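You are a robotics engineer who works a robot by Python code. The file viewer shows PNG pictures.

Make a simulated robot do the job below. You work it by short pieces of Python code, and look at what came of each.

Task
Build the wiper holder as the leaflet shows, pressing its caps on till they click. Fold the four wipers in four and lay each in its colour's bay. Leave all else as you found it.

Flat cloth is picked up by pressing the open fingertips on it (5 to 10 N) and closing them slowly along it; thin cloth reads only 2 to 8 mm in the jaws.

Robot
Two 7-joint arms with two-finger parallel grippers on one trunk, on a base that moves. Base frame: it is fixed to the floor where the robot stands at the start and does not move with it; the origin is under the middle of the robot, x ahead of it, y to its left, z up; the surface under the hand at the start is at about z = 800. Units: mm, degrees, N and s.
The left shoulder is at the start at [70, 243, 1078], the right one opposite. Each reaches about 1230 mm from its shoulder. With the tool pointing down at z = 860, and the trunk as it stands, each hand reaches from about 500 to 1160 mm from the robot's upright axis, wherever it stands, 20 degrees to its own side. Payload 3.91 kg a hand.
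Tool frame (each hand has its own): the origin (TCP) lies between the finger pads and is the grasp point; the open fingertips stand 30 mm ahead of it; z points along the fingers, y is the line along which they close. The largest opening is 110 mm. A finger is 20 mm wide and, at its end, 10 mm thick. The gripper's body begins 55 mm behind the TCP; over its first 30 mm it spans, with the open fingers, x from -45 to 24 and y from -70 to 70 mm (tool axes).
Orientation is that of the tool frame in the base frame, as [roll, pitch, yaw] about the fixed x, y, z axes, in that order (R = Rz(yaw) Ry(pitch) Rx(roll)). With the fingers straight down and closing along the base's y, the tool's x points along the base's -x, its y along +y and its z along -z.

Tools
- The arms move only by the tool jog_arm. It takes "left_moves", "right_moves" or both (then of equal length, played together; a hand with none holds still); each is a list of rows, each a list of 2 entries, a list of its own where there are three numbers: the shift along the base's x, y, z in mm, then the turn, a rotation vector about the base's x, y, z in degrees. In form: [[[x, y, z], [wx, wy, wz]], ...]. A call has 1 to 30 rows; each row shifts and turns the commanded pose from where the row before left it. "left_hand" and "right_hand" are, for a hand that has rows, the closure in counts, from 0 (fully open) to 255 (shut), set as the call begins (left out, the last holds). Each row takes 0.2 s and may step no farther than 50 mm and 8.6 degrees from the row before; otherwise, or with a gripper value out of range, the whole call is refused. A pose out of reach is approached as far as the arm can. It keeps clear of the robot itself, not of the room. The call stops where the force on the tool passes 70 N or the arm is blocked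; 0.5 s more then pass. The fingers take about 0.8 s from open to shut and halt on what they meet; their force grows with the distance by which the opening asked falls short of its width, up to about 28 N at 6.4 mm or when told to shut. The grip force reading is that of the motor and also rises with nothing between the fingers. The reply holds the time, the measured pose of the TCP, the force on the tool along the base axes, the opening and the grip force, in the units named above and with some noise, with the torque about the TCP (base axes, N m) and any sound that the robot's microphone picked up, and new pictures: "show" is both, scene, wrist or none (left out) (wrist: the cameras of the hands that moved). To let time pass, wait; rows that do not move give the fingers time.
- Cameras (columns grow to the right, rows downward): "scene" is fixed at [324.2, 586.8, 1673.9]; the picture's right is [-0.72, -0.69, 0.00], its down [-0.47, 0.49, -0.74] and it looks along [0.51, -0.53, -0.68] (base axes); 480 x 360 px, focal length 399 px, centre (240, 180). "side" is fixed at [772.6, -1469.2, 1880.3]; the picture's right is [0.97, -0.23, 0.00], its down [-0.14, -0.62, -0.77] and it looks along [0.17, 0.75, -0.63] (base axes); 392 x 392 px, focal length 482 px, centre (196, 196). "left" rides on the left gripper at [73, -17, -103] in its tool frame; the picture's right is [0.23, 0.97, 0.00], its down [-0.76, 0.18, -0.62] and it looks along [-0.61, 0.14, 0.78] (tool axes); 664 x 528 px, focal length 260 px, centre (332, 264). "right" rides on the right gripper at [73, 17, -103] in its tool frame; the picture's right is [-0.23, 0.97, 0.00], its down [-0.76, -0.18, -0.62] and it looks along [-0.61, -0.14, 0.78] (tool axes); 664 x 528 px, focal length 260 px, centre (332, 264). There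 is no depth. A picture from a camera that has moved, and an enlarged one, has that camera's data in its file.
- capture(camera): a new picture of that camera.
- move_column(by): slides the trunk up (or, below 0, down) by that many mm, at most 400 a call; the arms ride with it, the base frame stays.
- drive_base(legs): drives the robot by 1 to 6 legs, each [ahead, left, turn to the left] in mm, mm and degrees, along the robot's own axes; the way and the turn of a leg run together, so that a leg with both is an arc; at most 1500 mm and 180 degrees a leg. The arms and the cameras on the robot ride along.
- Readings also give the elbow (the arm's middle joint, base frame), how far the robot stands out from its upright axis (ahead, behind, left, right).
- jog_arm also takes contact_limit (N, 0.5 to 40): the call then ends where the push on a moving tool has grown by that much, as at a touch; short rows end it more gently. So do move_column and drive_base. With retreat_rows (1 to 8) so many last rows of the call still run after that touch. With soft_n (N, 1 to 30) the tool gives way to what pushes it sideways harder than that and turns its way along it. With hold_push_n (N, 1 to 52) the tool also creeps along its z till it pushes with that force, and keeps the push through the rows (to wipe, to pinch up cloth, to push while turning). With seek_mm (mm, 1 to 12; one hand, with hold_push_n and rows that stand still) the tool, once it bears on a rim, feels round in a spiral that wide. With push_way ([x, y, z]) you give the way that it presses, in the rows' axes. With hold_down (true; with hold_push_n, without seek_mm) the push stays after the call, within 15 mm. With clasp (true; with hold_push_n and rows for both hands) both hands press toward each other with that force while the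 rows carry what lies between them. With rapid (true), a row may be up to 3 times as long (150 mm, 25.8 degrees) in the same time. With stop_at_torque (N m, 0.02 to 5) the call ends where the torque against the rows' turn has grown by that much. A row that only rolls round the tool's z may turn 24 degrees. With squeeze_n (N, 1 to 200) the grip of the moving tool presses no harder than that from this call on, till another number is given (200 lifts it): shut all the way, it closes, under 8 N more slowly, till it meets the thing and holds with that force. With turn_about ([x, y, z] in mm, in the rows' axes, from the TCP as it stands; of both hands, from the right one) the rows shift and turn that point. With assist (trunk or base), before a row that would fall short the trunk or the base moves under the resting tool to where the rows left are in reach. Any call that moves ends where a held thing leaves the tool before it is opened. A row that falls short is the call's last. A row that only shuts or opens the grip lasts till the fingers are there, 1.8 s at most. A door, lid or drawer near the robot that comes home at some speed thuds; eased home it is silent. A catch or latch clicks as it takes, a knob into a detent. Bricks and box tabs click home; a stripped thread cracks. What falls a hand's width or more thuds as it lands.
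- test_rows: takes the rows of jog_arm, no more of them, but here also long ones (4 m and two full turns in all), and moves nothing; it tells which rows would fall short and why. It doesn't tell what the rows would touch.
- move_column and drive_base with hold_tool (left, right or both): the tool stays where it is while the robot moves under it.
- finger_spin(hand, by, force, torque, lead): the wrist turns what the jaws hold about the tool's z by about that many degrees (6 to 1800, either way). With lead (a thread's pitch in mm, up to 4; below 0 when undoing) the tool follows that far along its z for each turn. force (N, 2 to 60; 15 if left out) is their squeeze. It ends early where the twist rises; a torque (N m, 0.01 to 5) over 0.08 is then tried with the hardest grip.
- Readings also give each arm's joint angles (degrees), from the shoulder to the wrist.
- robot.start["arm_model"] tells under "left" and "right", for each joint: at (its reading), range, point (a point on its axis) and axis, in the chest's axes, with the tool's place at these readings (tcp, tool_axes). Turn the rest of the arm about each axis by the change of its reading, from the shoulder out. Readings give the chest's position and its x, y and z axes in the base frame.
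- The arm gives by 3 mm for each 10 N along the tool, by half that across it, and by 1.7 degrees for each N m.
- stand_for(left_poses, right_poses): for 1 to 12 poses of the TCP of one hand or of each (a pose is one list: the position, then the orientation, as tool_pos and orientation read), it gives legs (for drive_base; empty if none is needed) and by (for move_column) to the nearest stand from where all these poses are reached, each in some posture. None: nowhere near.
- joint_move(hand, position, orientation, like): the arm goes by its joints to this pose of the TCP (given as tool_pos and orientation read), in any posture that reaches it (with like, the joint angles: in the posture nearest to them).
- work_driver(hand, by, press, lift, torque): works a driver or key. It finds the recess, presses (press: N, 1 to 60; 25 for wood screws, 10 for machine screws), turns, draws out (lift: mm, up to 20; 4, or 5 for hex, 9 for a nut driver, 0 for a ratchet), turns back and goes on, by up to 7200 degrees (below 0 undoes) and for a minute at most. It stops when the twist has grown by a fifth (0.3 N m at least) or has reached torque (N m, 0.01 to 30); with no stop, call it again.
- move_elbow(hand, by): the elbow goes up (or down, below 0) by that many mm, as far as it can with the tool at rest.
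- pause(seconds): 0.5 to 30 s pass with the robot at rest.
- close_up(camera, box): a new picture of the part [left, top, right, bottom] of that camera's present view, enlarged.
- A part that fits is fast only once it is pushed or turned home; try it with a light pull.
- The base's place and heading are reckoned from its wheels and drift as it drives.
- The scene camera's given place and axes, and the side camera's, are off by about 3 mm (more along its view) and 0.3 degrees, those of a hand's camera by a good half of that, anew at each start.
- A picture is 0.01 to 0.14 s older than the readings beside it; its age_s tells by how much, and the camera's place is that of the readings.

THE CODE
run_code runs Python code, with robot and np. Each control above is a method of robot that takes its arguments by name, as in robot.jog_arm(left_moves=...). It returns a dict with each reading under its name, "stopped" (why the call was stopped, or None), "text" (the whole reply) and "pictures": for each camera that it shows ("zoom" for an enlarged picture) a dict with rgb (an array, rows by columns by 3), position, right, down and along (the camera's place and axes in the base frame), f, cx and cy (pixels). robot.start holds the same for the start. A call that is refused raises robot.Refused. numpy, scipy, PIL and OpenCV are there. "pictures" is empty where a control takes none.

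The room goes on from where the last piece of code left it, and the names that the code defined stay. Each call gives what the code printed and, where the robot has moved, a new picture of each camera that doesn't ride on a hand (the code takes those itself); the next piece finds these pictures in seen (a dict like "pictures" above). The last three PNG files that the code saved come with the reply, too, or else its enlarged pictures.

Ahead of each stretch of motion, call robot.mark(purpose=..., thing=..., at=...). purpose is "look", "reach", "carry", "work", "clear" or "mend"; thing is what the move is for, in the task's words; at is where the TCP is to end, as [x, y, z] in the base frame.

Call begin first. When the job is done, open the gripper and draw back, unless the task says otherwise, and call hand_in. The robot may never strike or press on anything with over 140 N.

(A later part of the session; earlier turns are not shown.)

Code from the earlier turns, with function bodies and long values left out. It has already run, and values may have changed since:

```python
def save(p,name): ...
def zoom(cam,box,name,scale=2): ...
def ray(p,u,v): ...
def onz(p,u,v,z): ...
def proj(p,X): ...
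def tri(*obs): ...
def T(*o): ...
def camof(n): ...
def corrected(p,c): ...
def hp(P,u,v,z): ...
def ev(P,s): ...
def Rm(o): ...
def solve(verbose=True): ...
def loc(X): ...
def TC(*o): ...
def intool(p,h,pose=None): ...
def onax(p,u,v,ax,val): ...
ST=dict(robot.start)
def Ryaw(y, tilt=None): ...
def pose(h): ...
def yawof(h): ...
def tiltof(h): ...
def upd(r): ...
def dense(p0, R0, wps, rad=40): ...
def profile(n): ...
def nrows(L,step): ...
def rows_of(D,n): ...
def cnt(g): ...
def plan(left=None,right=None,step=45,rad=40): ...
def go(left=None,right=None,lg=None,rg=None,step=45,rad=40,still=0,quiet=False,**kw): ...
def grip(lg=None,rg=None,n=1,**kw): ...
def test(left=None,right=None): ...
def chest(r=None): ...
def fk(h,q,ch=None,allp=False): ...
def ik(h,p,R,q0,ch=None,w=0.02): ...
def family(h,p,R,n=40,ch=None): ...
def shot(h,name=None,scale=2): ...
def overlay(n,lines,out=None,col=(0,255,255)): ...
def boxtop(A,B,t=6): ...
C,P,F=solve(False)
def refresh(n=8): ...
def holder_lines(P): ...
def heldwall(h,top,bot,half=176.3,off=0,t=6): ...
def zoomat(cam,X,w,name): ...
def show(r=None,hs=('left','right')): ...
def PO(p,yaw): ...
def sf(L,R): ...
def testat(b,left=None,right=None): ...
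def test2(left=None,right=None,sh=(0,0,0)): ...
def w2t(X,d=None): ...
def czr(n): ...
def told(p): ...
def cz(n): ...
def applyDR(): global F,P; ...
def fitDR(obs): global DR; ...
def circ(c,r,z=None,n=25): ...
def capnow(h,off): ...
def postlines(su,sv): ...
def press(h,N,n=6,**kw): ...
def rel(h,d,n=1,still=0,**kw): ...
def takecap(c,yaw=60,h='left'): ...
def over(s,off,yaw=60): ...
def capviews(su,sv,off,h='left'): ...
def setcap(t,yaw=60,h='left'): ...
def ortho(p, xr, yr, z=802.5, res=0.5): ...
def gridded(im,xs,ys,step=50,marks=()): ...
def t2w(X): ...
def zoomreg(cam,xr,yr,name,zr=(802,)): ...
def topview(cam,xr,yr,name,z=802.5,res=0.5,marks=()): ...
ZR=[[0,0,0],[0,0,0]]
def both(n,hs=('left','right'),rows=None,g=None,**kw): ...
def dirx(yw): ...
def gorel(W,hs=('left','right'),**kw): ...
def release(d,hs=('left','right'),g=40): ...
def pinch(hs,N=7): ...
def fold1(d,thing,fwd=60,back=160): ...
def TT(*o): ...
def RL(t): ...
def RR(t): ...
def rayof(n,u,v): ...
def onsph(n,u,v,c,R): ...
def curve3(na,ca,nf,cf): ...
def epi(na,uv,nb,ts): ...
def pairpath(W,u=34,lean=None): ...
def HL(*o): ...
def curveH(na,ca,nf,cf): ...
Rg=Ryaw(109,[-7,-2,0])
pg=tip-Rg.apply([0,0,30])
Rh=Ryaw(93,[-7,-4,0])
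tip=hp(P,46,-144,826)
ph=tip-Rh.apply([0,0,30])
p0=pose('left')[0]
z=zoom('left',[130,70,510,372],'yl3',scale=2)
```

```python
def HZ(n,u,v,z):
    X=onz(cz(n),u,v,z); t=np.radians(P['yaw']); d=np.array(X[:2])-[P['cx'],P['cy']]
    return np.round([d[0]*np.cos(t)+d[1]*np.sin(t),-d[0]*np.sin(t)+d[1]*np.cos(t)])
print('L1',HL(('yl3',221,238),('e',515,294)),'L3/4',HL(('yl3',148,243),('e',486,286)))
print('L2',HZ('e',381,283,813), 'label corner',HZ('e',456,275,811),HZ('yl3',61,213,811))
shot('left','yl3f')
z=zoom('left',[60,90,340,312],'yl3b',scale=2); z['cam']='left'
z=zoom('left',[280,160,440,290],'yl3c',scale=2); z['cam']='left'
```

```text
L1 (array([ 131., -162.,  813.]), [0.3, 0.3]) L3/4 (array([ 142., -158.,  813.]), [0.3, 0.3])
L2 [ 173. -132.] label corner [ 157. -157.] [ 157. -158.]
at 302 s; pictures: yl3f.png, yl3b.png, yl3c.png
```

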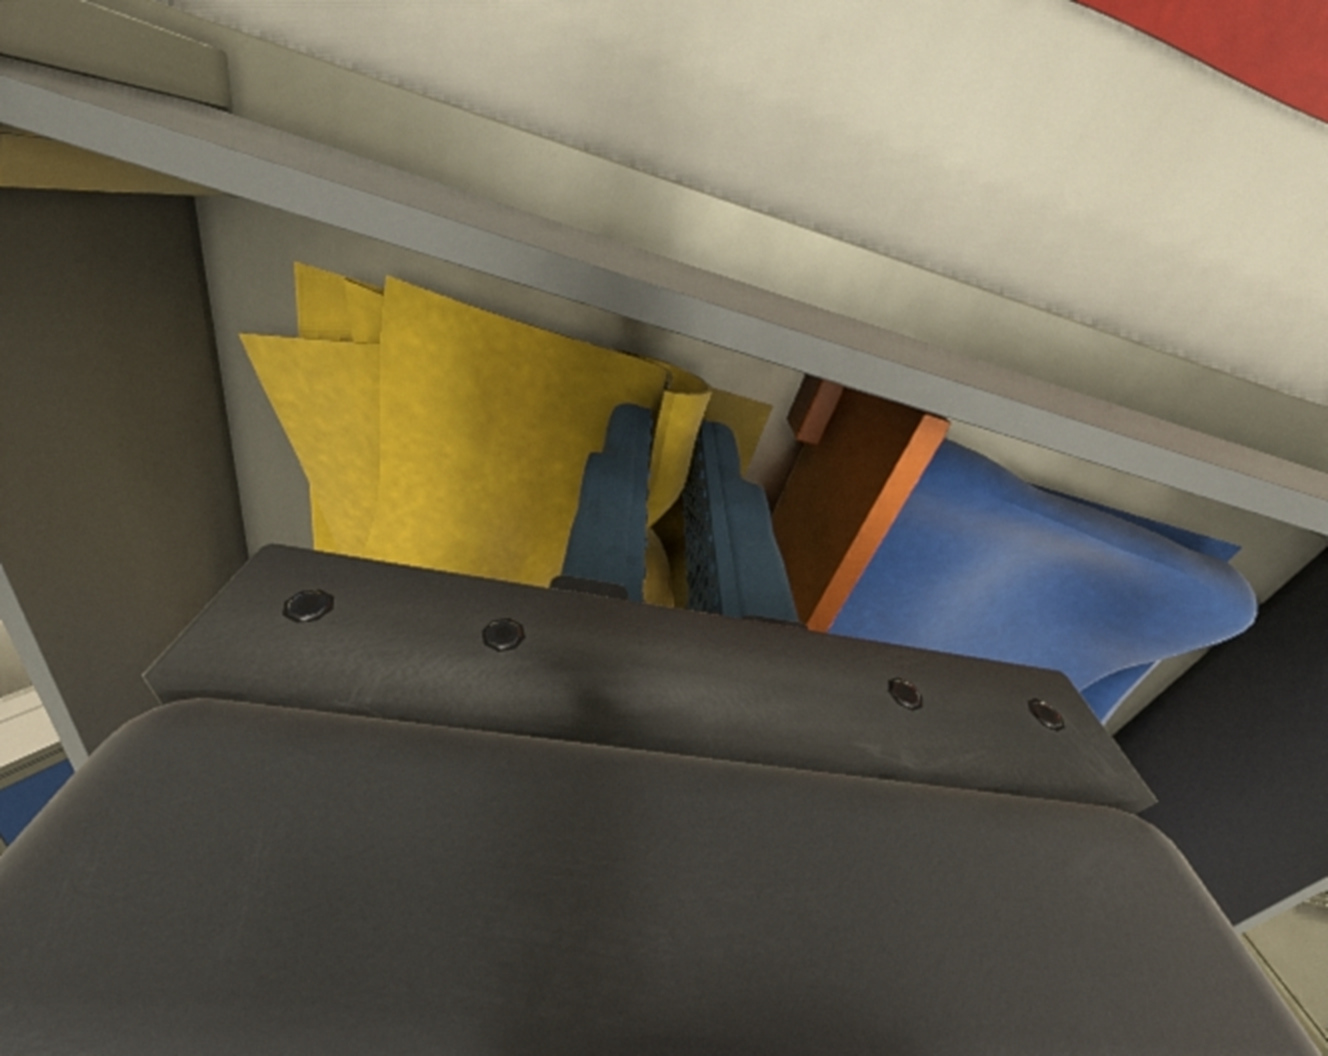

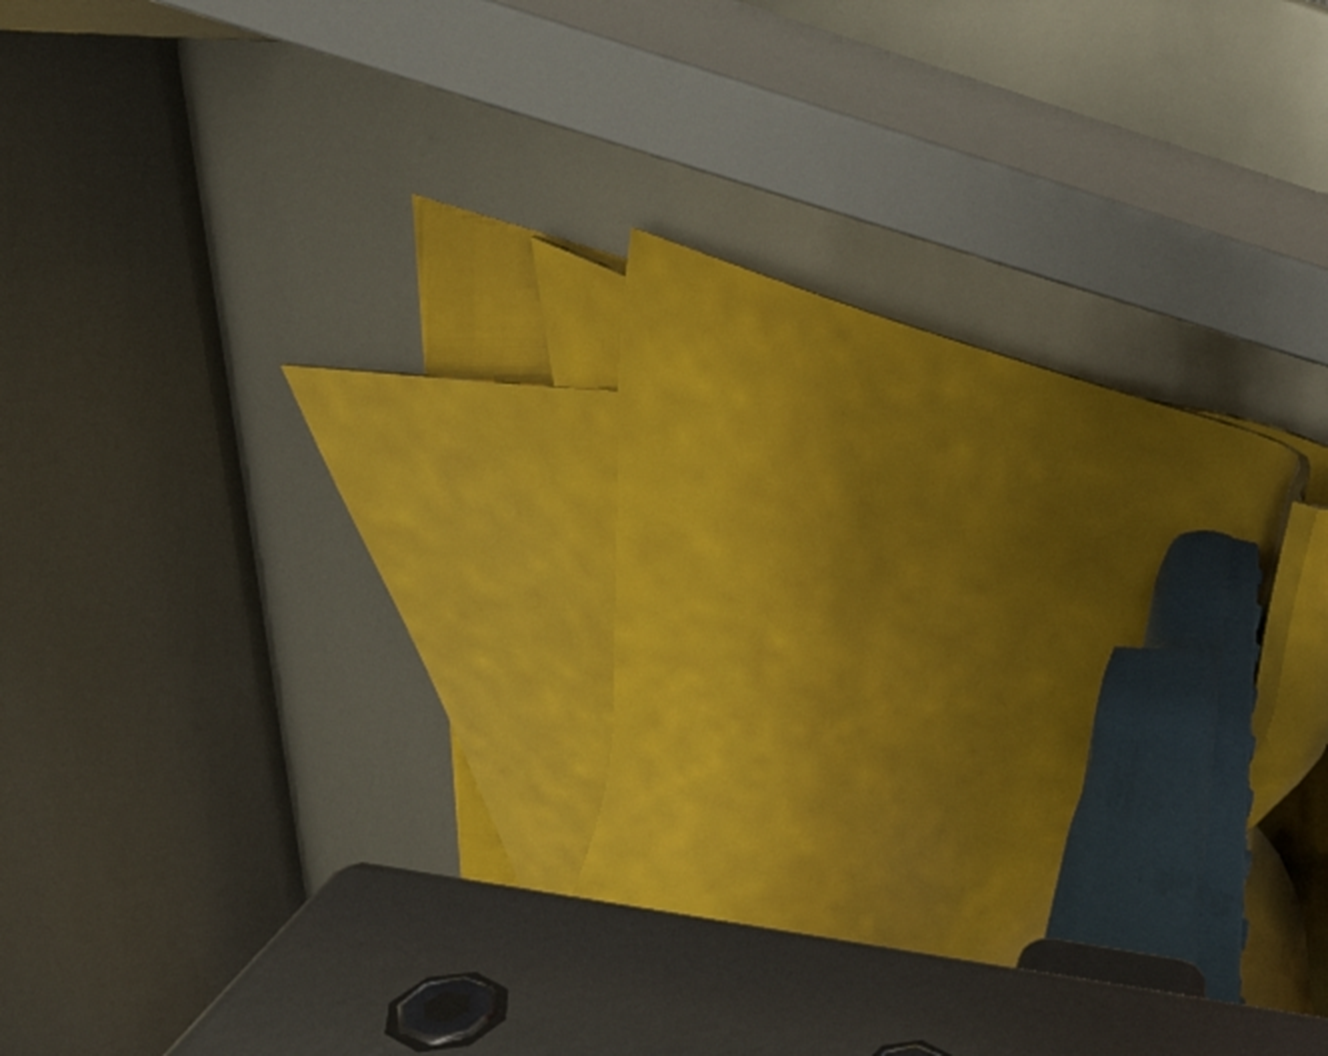

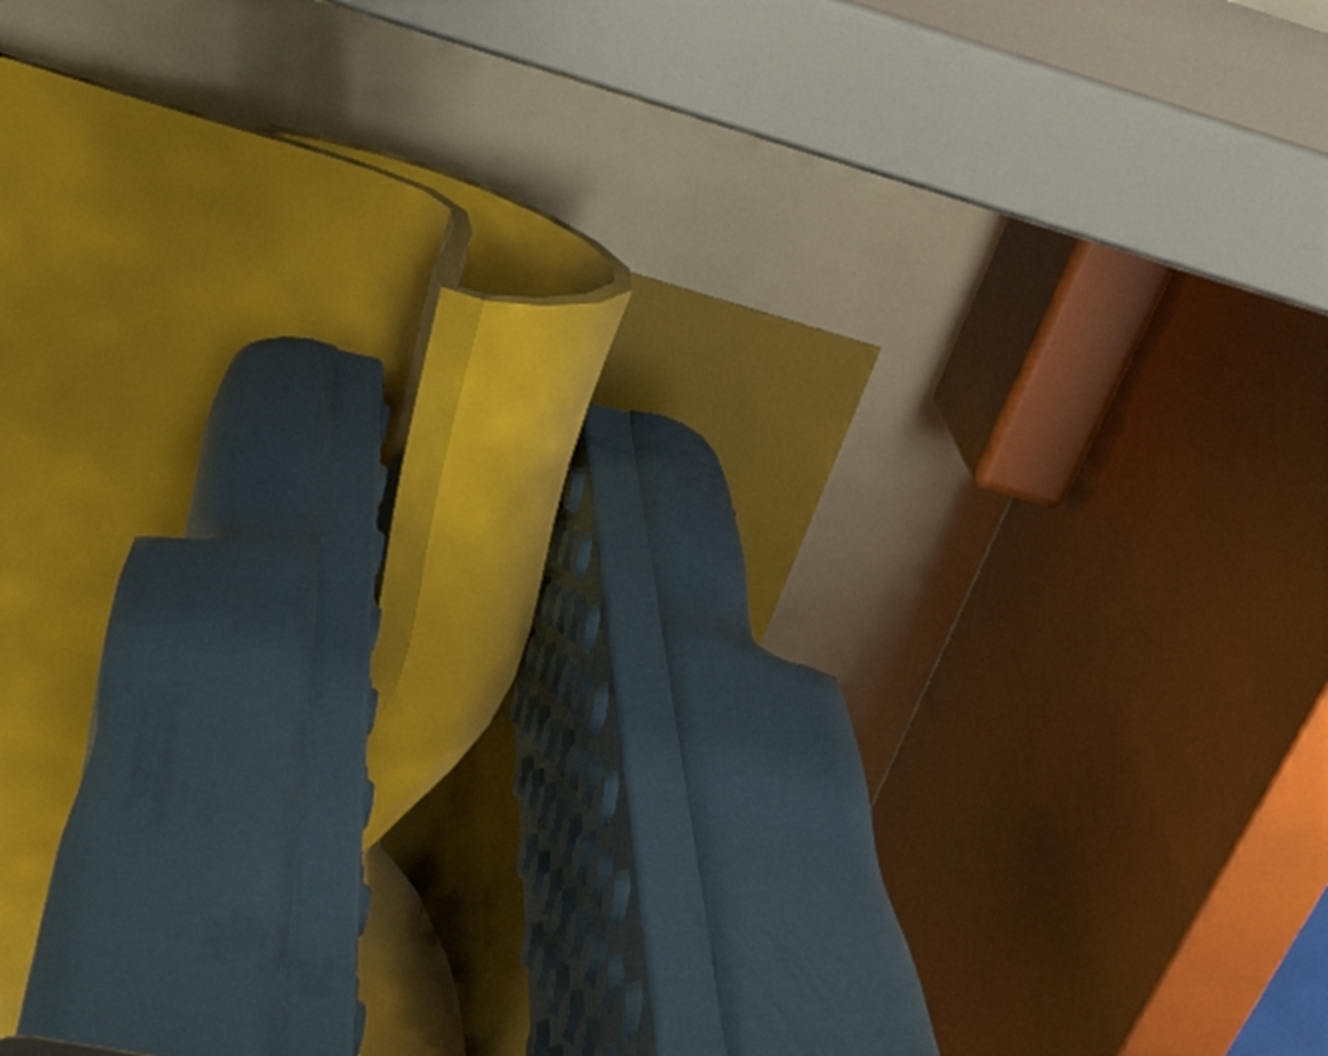

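```python
Rh=Ryaw(92,[-7,8,0]); tip=hp(P,30,-146,829); ph=tip-Rh.apply([0,0,30])
robot.mark(purpose='mend',thing='yellow wiper',at=ph.tolist())
r=go(left=[(ph,Rh)],step=8,still=1)
z=zoom('left',[90,70,470,372],'yl4',scale=2); z['cam']='left'
zoomreg('side',(830,1040),(-240,-40),'d',zr=(810,900))
zoomreg('scene',(830,1040),(-240,-40),'e',zr=(810,900))
```

```text
left [ 875.2 -188.3  858.8] yaw 92.50 tilt [-6.95, 7.28] F [0.2, 0.5, 0.2] M [-0.03, 0.01, -0.01] gap 12.5 gf 17.7 q [103, 63, -108, 114, -78, 81, -40] elb [544.0, 188.0, 1123.0]
  clock 304.7 stopped None []
at 305 s; pictures: scene, side, yl4.png, d.png, e.png
```

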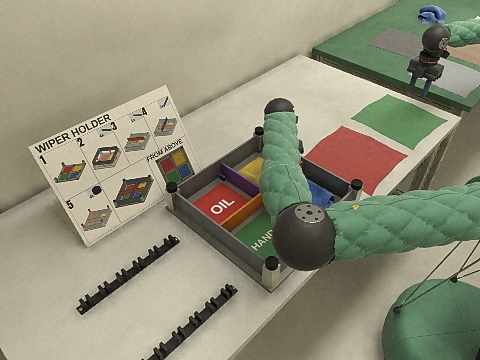

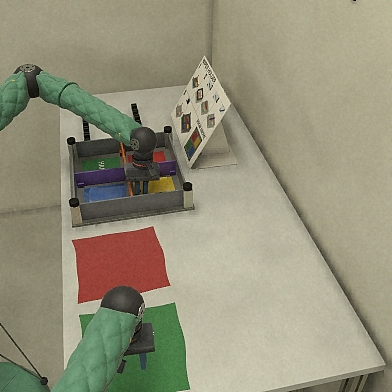

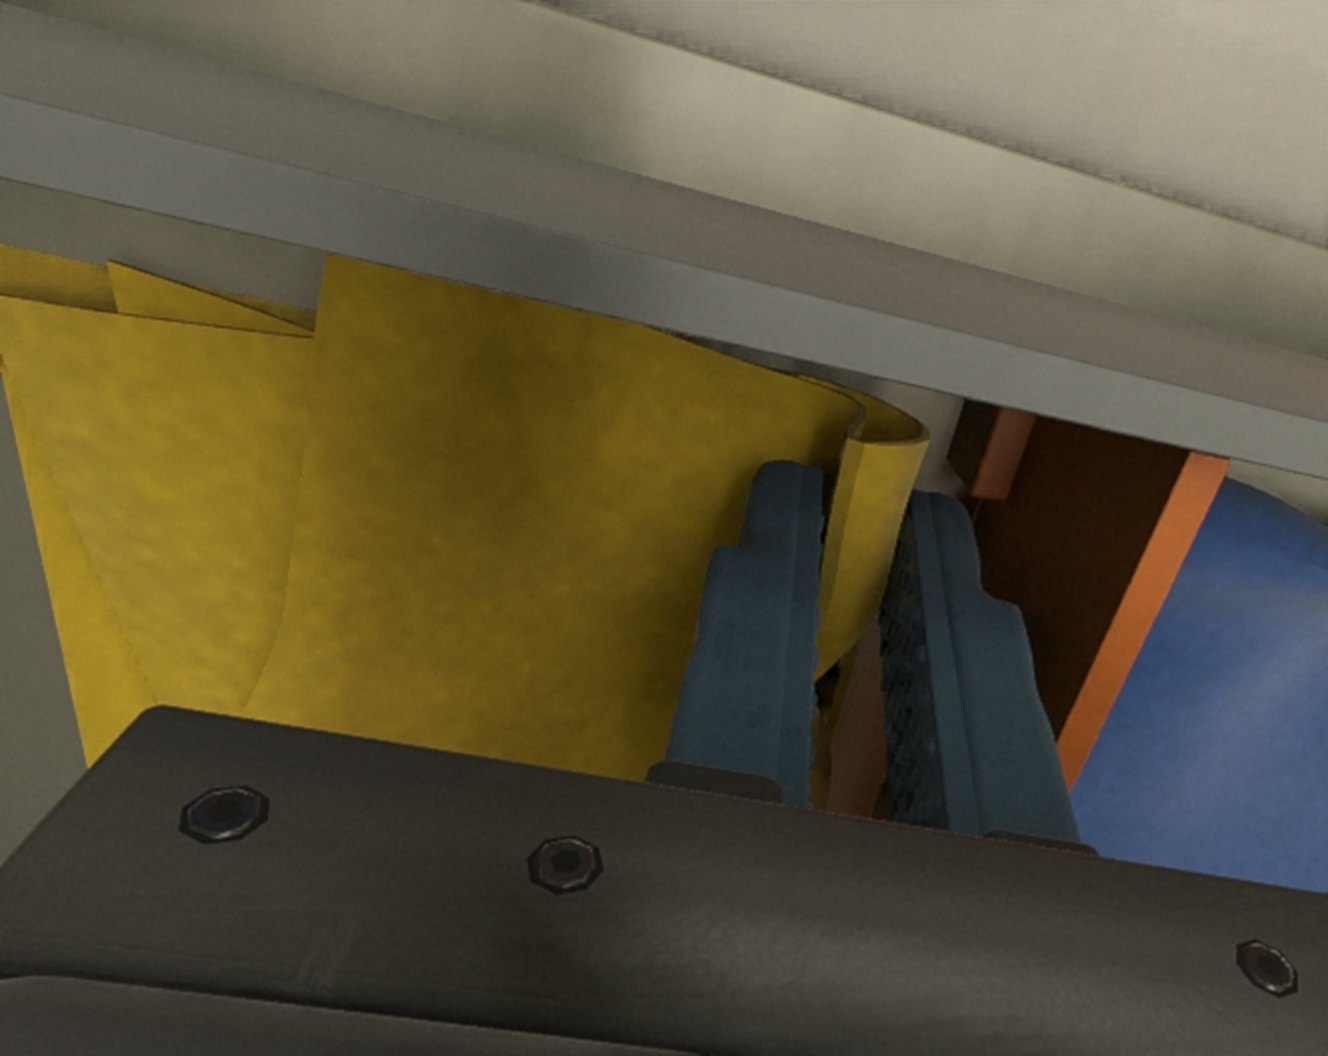

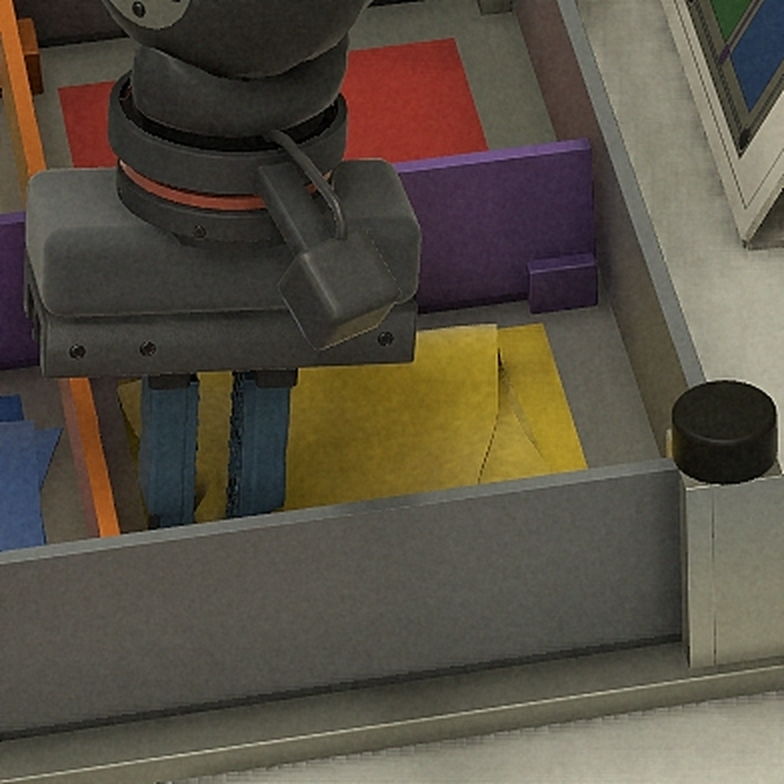

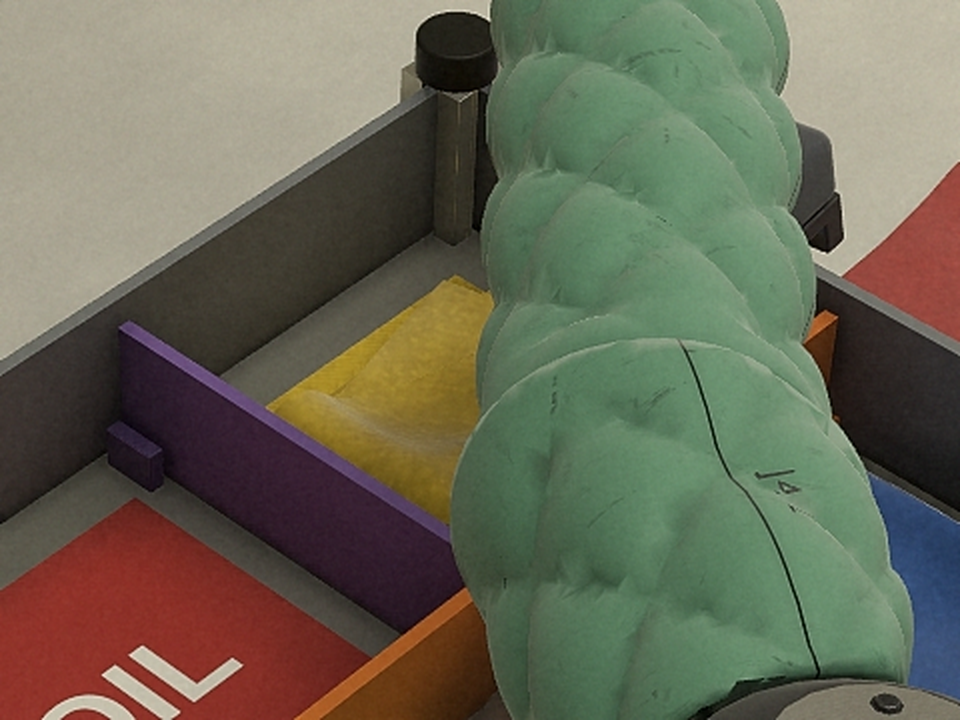

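```python
robot.mark(purpose='mend',thing='yellow wiper',at=hp(P,90,-148,885).tolist())
r=upd(robot.jog_arm(left_moves=[[[2,0,0],[0,0,0]],[[5,0,1],[0,0,0]],[[1,0,10],[0,0,0]],[[2,0,16],[0,0,0]],[[12,0,8],[0,-3,0]],[[20,0,0],[0,-3,0]],[[14,0,-6],[0,-1.5,0]],ZR],left_hand=cnt(27))); show(r,['left'])
z=zoom('left',[150,70,530,372],'yl5',scale=2); z['cam']='left'
zoomreg('side',(830,1040),(-240,-40),'d',zr=(810,900))
```

```text
left [ 931.5 -188.2  887.5] yaw 91.70 tilt [-7.2, 0.59] F [0.1, 0.2, 0.5] M [-0.01, 0.01, -0.01] gap 27.4 gf 0.1 q [104, 61, -106, 110, -80, 79, -42] elb [561.0, 176.0, 1134.0]
  clock 306.6 stopped None []
at 307 s; pictures: scene, side, yl5.png, d.png
```

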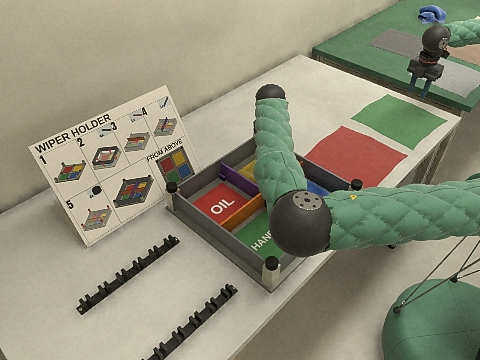

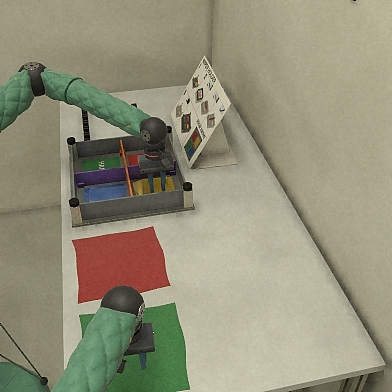

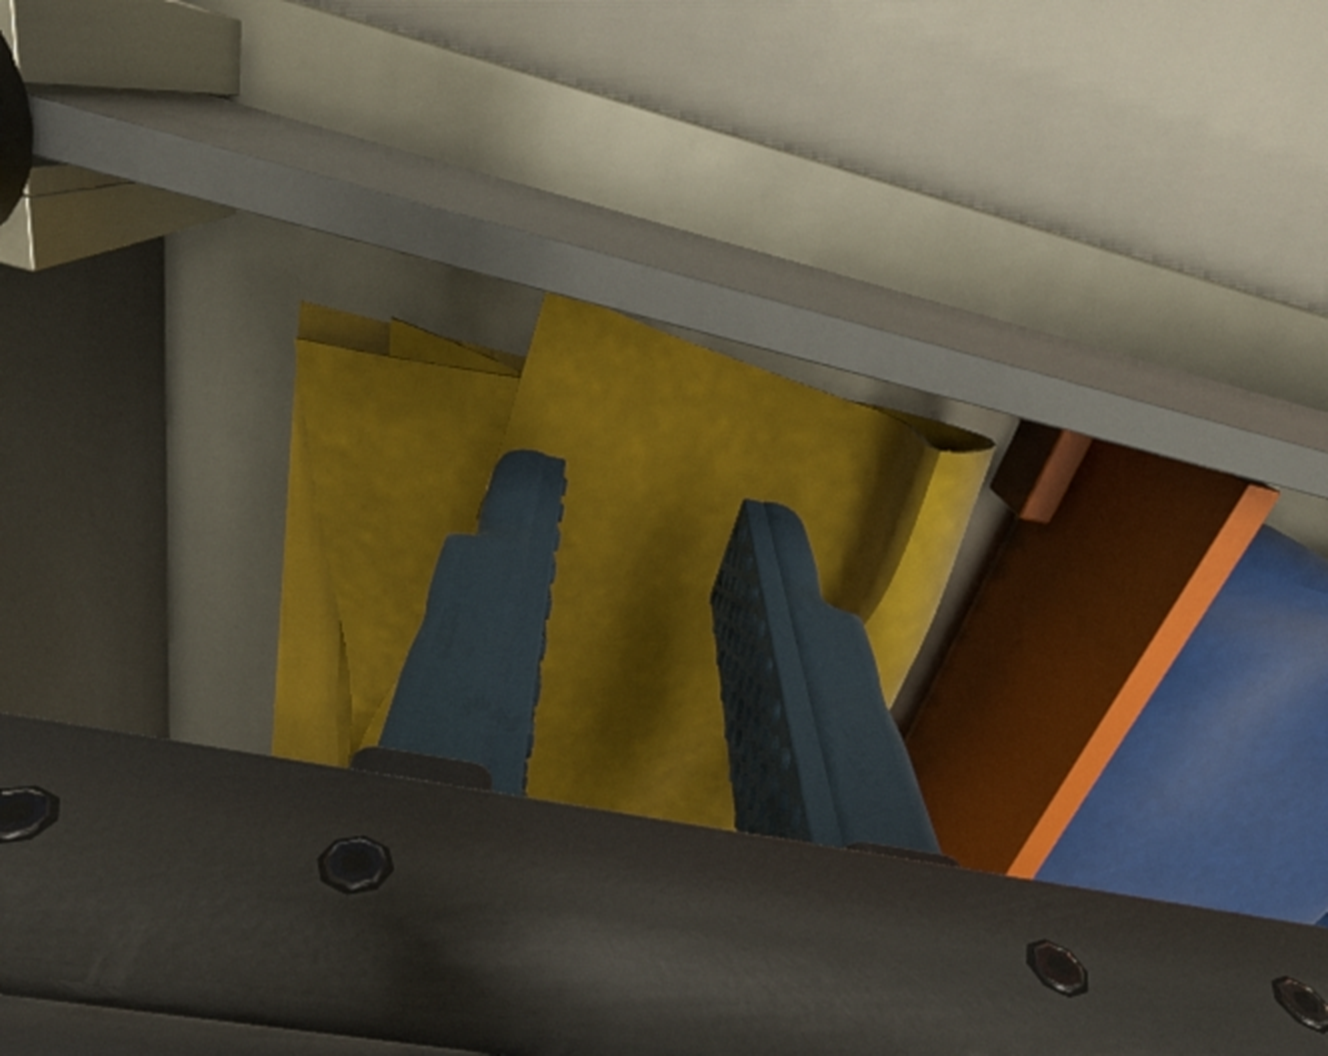

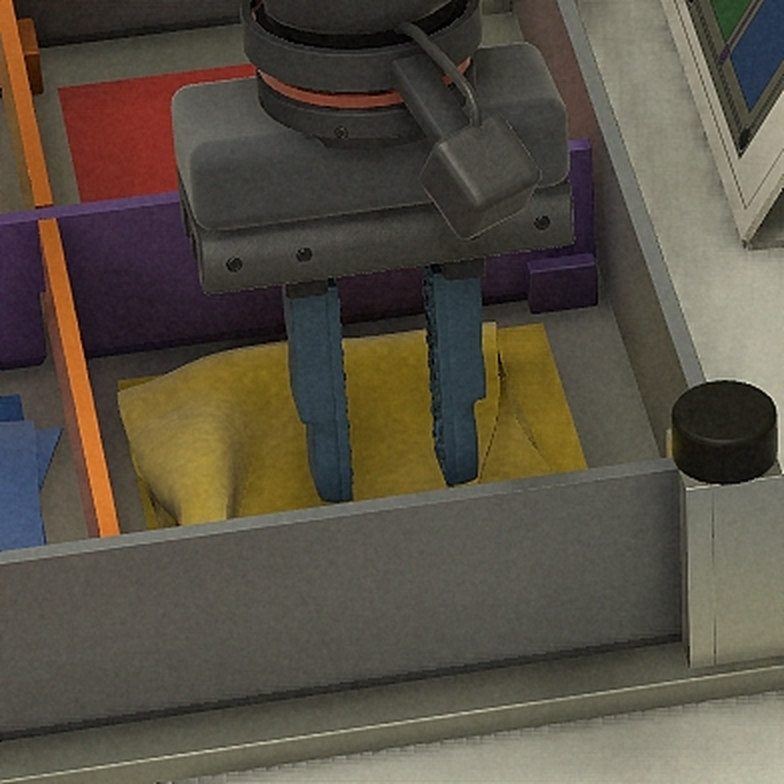

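```python
print('L1',HZ('yl5',545,294,813),'L2',HZ('yl5',297,339,814),'L3',HZ('yl5',391,318,813))
Rh=Ryaw(91,[-3,-3,0]); tip=hp(P,99,-157,822); ph=tip-Rh.apply([0,0,30])
robot.mark(purpose='mend',thing='yellow wiper',at=(ph-[0,0,8]).tolist())
r=go(left=[(ph,Rh)],lg=0,step=8,still=0)
f0=ST['left_wrist_force'][2]
r=rel('left',[0,0,-10.5],n=7,contact_limit=1.0)
z=zoom('left',[150,70,530,372],'yl6',scale=2); z['cam']='left'
```

```text
L1 [ 112. -171.] L2 [ 157. -152.] L3 [ 140. -160.]
left [ 939.  -200.6  851.5] yaw 90.80 tilt [-3.05, -3.24] F [0.3, 0.4, 0.5] M [-0.04, 0.04, -0.01] gap 0.0 gf 0.6 q [102, 59, -108, 111, -88, 76, -38] elb [578.0, 166.0, 1126.0]
  clock 308.3 stopped None []
left [ 938.  -200.4  844.5] yaw 90.80 tilt [-3.05, -3.24] F [0.6, 0.1, 1.8] M [0.03, 0.02, -0.01] gap 0.0 gf 0.3 q [102, 59, -108, 111, -88, 76, -38] elb [578.0, 167.0, 1123.0]
  clock 310.3 stopped stopped in row 7 (left hand): the force on the tool changed by as much as was asked; the commanded pose now lies on the row's line, as far along as the tool got ["stopped in row 7 (left hand): the force on the tool changed by as much as was asked; the commanded pose now lies on the row's line, as far along as the tool got"]
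at 310 s; pictures: scene, side, yl6.png
```

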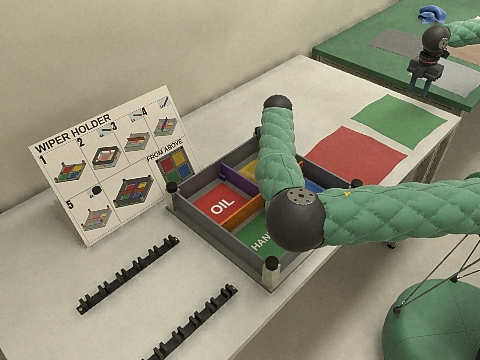

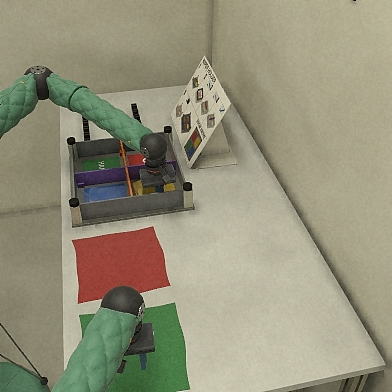

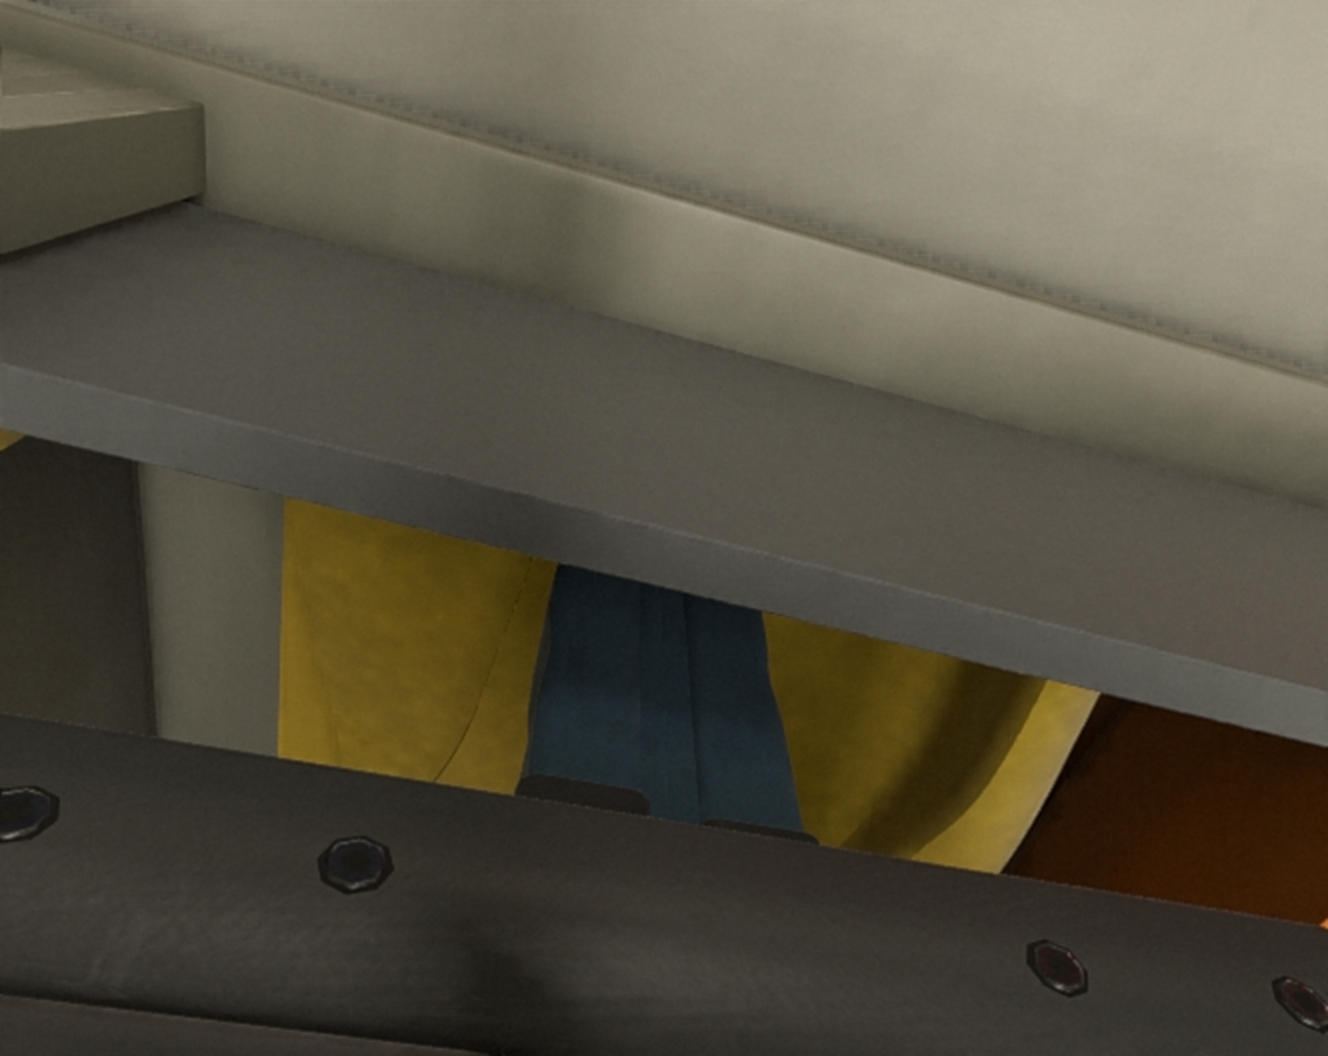

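```python
robot.mark(purpose='mend',thing='yellow wiper',at=(pose('left')[0]+[33,7,0]).tolist())
r=rel('left',[16,3.5,0],n=3)
z=zoom('left',[150,70,530,372],'yl7',scale=2); z['cam']='left'
zoomreg('scene',(830,1040),(-240,-40),'e',zr=(810,900))
zoomreg('side',(830,1040),(-240,-40),'d',zr=(810,900))
```

```text
left [ 954.2 -196.9  844.5] yaw 90.80 tilt [-3.05, -3.14] F [-0.5, 0.5, 1.8] M [-0.03, 0.02, 0.01] gap 0.0 gf 0.3 q [101, 58, -108, 108, -88, 76, -40] elb [585.0, 162.0, 1122.0]
  clock 311.2 stopped None []
at 311 s; pictures: scene, side, yl7.png, e.png, d.png
```

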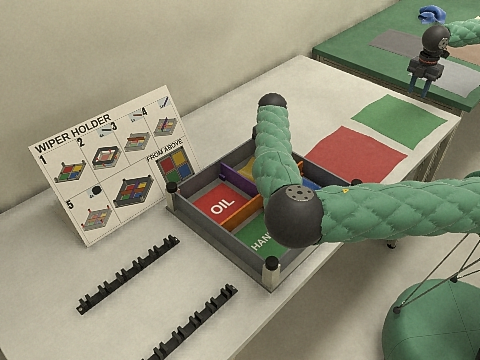

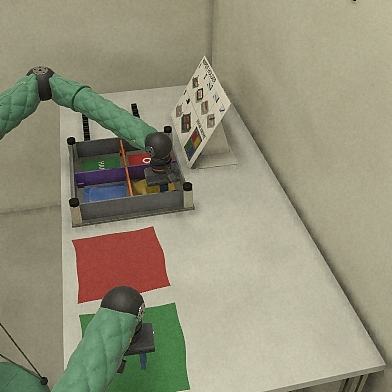

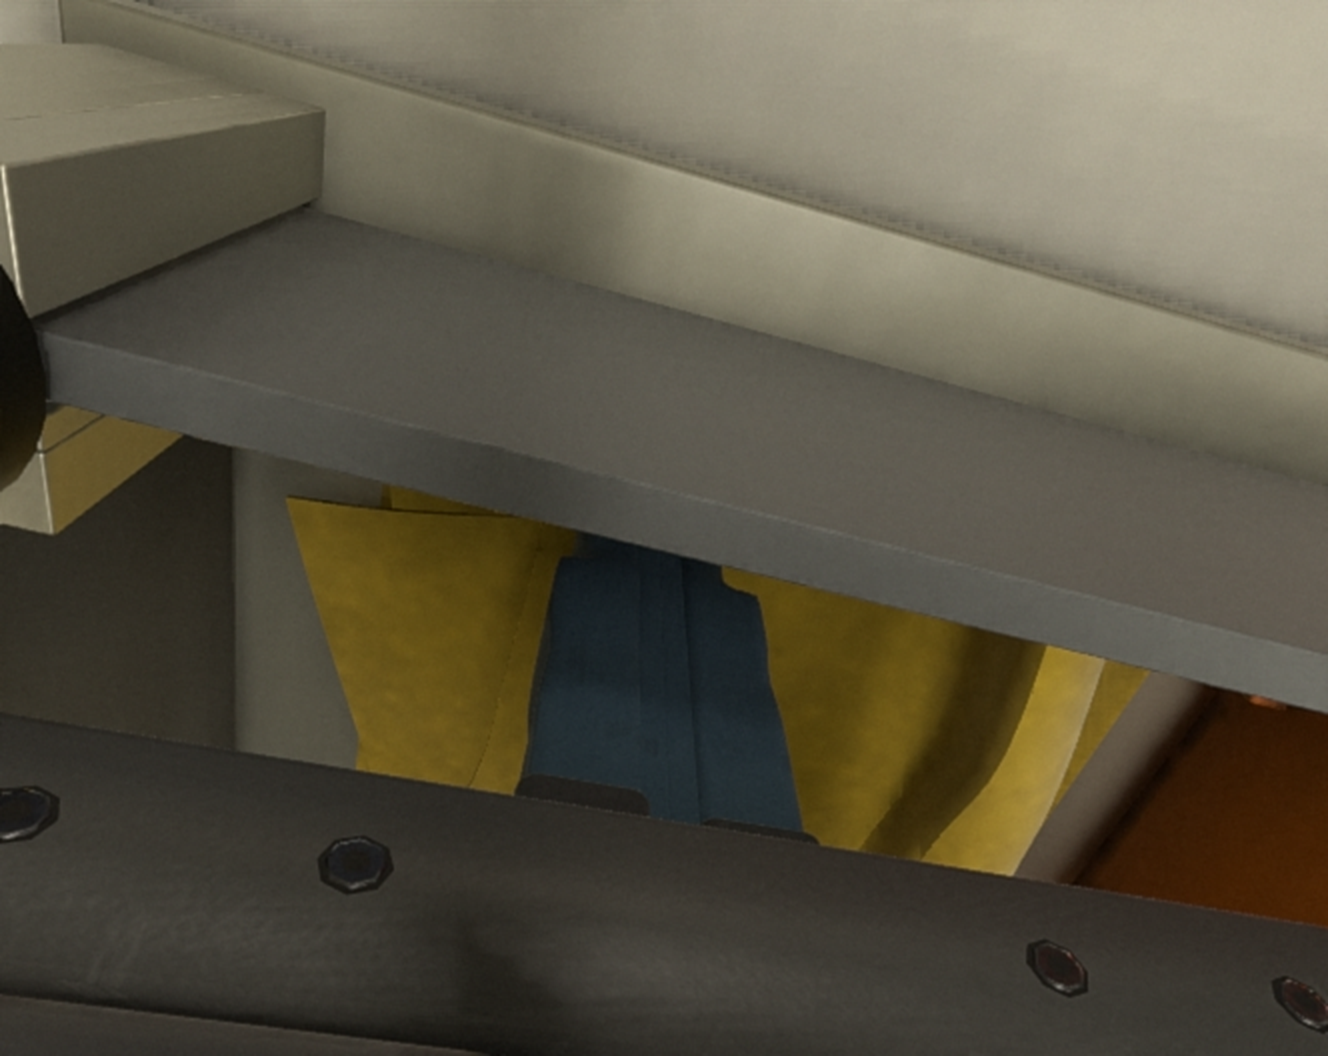

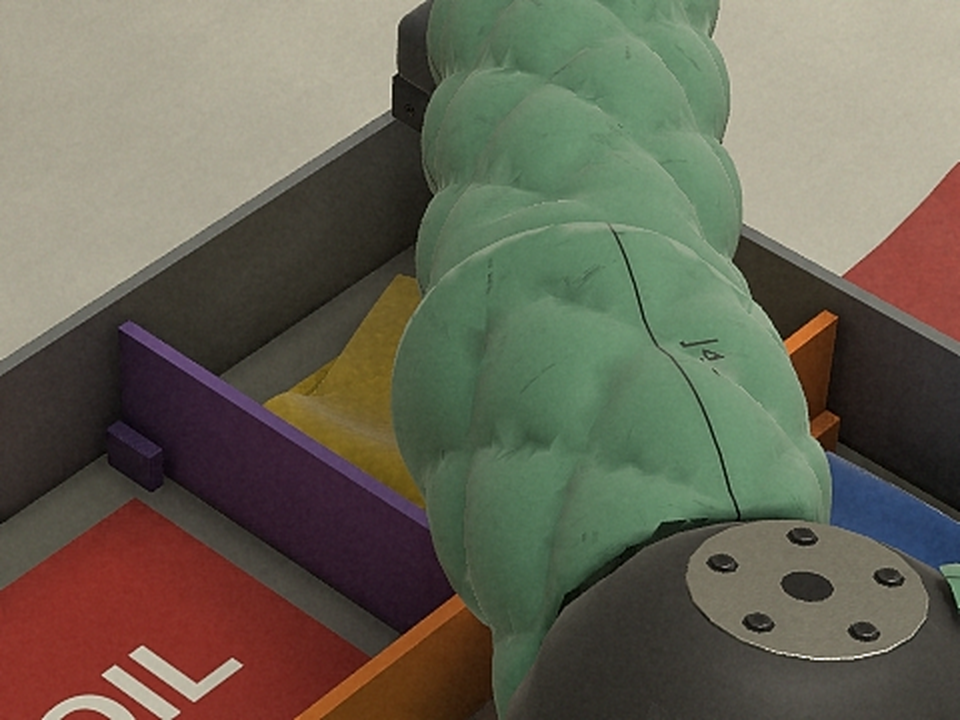

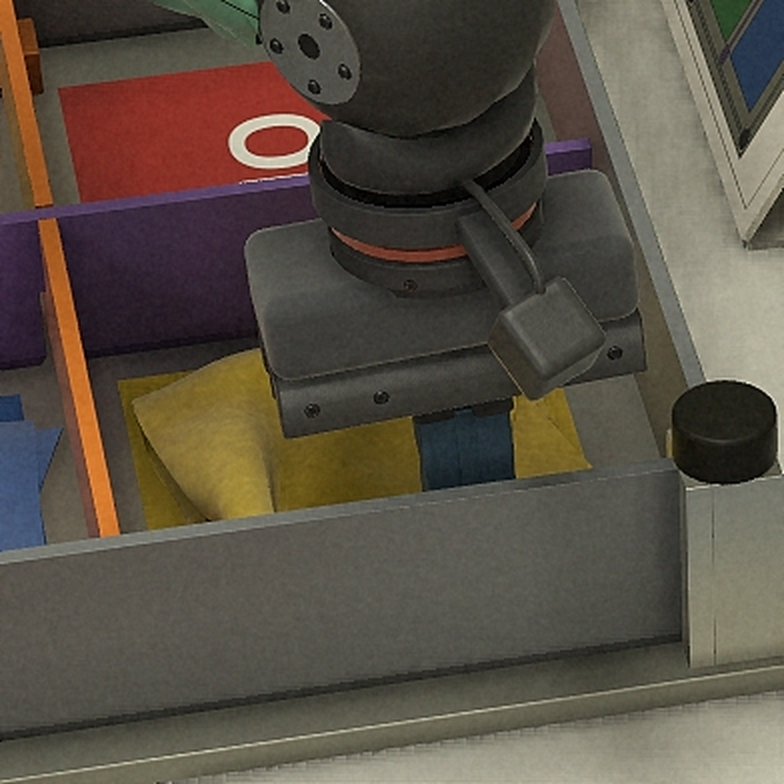

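```python
Rh=Ryaw(90.3,[0,-7,0]); tip=hp(P,121,-166,818.5); ph=tip-Rh.apply([0,0,30])
print(ph, pose('left')[0]+pose('left')[1].apply([0,0,30])-hp(P,0,0,0))
robot.mark(purpose='mend',thing='yellow wiper',at=(ph-[0,0,6]).tolist())
p0=pose('left')[0]
r=go(left=[(p0+[0,-1,7],None,3),(ph,Rh)],step=7,still=0)
r=rel('left',[0,0,-9],n=6,contact_limit=1.0)
print(pose('left')[0]+pose('left')[1].apply([0,0,30])-hp(P,0,0,0))
z=zoom('left',[150,130,530,372],'yl8',scale=2); z['cam']='left'
zoomreg('side',(830,1040),(-240,-40),'d',zr=(810,900))
```

```text
[ 958.7 -211.   848.3] [ 115.3 -152.9  814.6]
left [ 958.5 -211.3  848. ] yaw 90.30 tilt [0.43, -7.08] F [0.1, 0.4, 0.2] M [-0.03, 0.03, 0.0] gap 0.0 gf 0.3 q [102, 57, -108, 110, -93, 76, -36] elb [595.0, 154.0, 1127.1]
  clock 313.0 stopped None []
left [ 958.9 -211.5  843.5] yaw 90.30 tilt [0.43, -7.08] F [0.6, 0.5, 1.5] M [0.0, 0.04, -0.01] gap 0.0 gf 0.5 q [101, 57, -108, 110, -94, 76, -36] elb [596.0, 153.0, 1125.0]
  clock 314.6 stopped stopped in row 5 (left hand): the force on the tool changed by as much as was asked; the commanded pose now lies on the row's line, as far along as the tool got ["stopped in row 5 (left hand): the force on the tool changed by as much as was asked; the commanded pose now lies on the row's line, as far along as the tool got"]
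[ 122.1 -165.7  813.7]
at 315 s; pictures: scene, side, yl8.png, d.png
```

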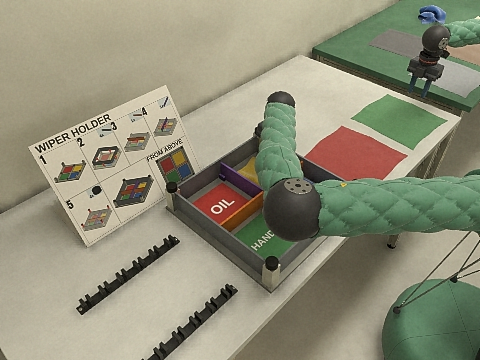

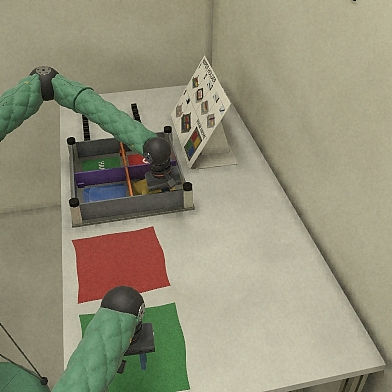

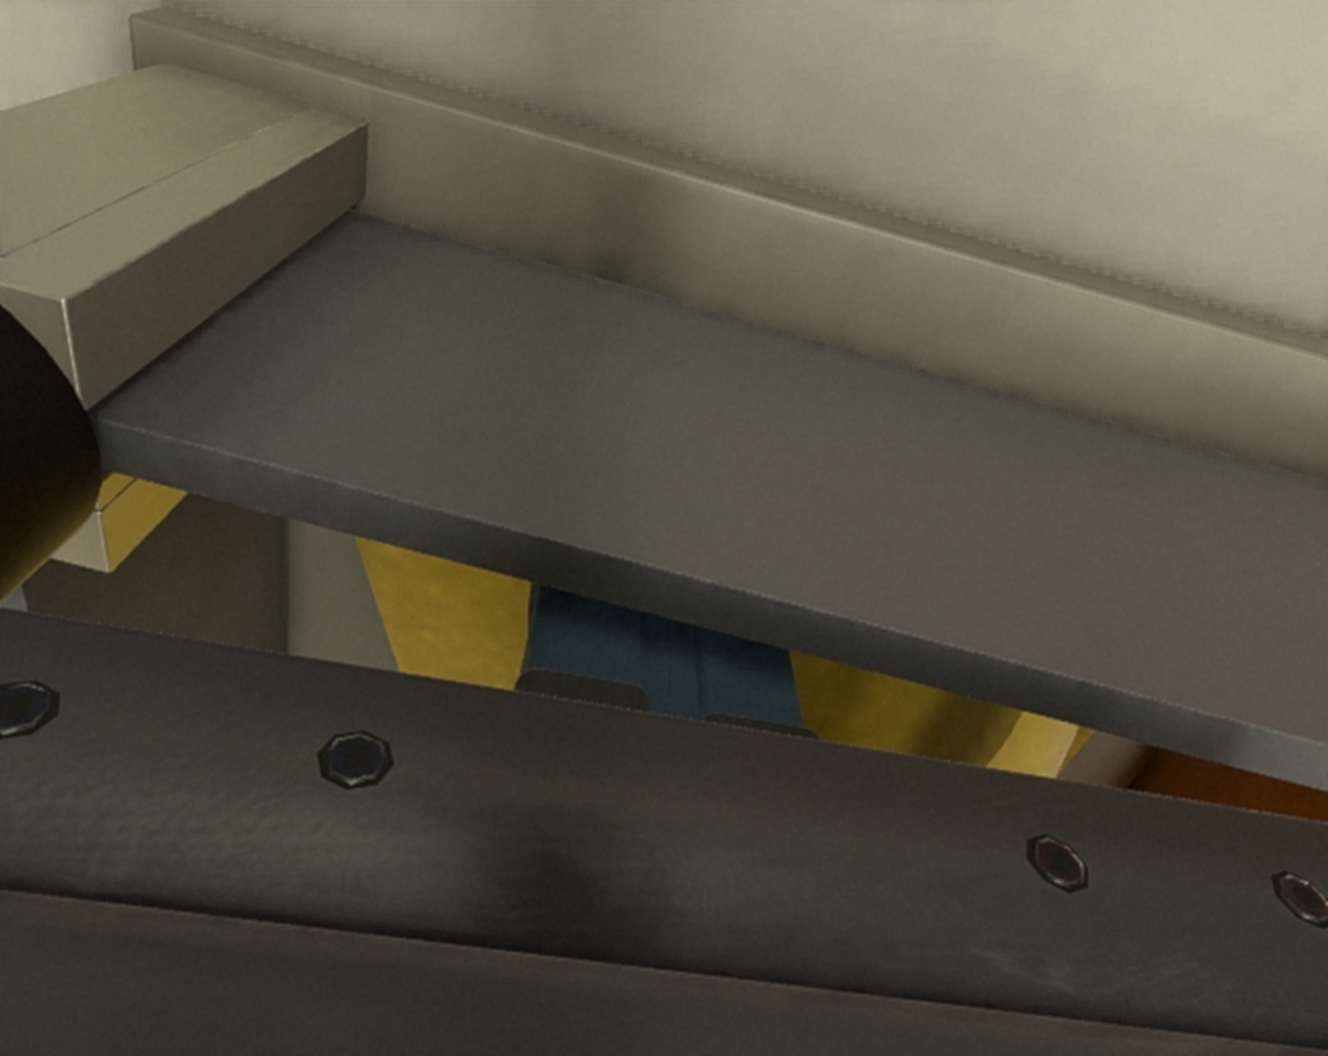

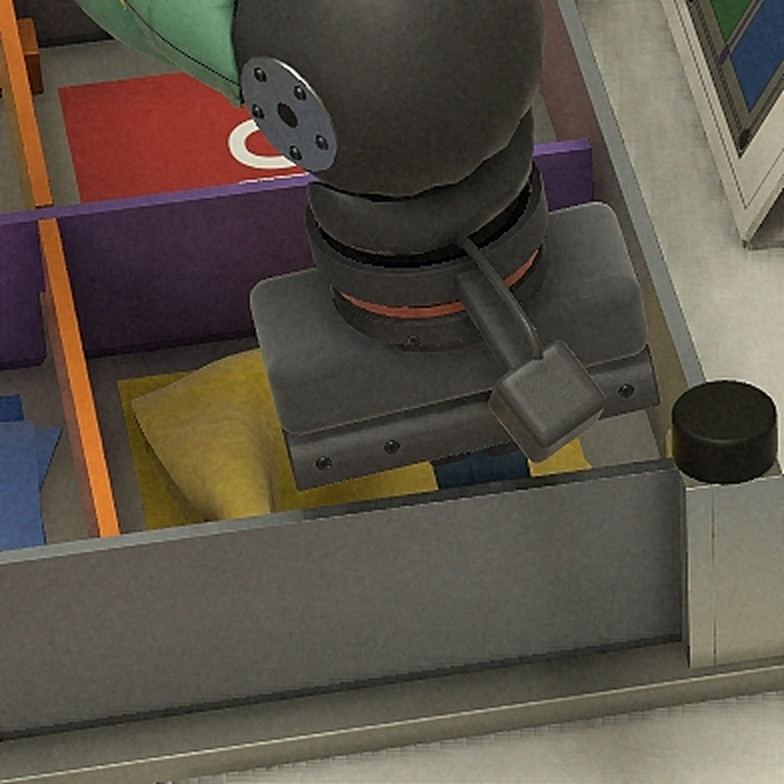

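```python
robot.mark(purpose='mend',thing='yellow wiper',at=(pose('left')[0]+[28,3,0]).tolist())
r=rel('left',[13,0,0],n=3)
z=zoom('left',[150,130,530,372],'yl9',scale=2); z['cam']='left'
zoomreg('side',(830,1040),(-240,-40),'d',zr=(810,900))
print(HZ('yl8',358,540,814),HZ('yl8',398,665,814))
```

```text
left [ 971.7 -211.3  843.4] yaw 90.30 tilt [0.43, -6.98] F [-0.5, 0.2, 1.2] M [0.0, 0.02, 0.01] gap 0.0 gf 0.4 q [101, 56, -108, 108, -93, 76, -37] elb [603.0, 148.0, 1125.0]
  clock 315.5 stopped None []
[ 167. -127.] [157. -96.]
at 316 s; pictures: scene, side, yl9.png, d.png
```

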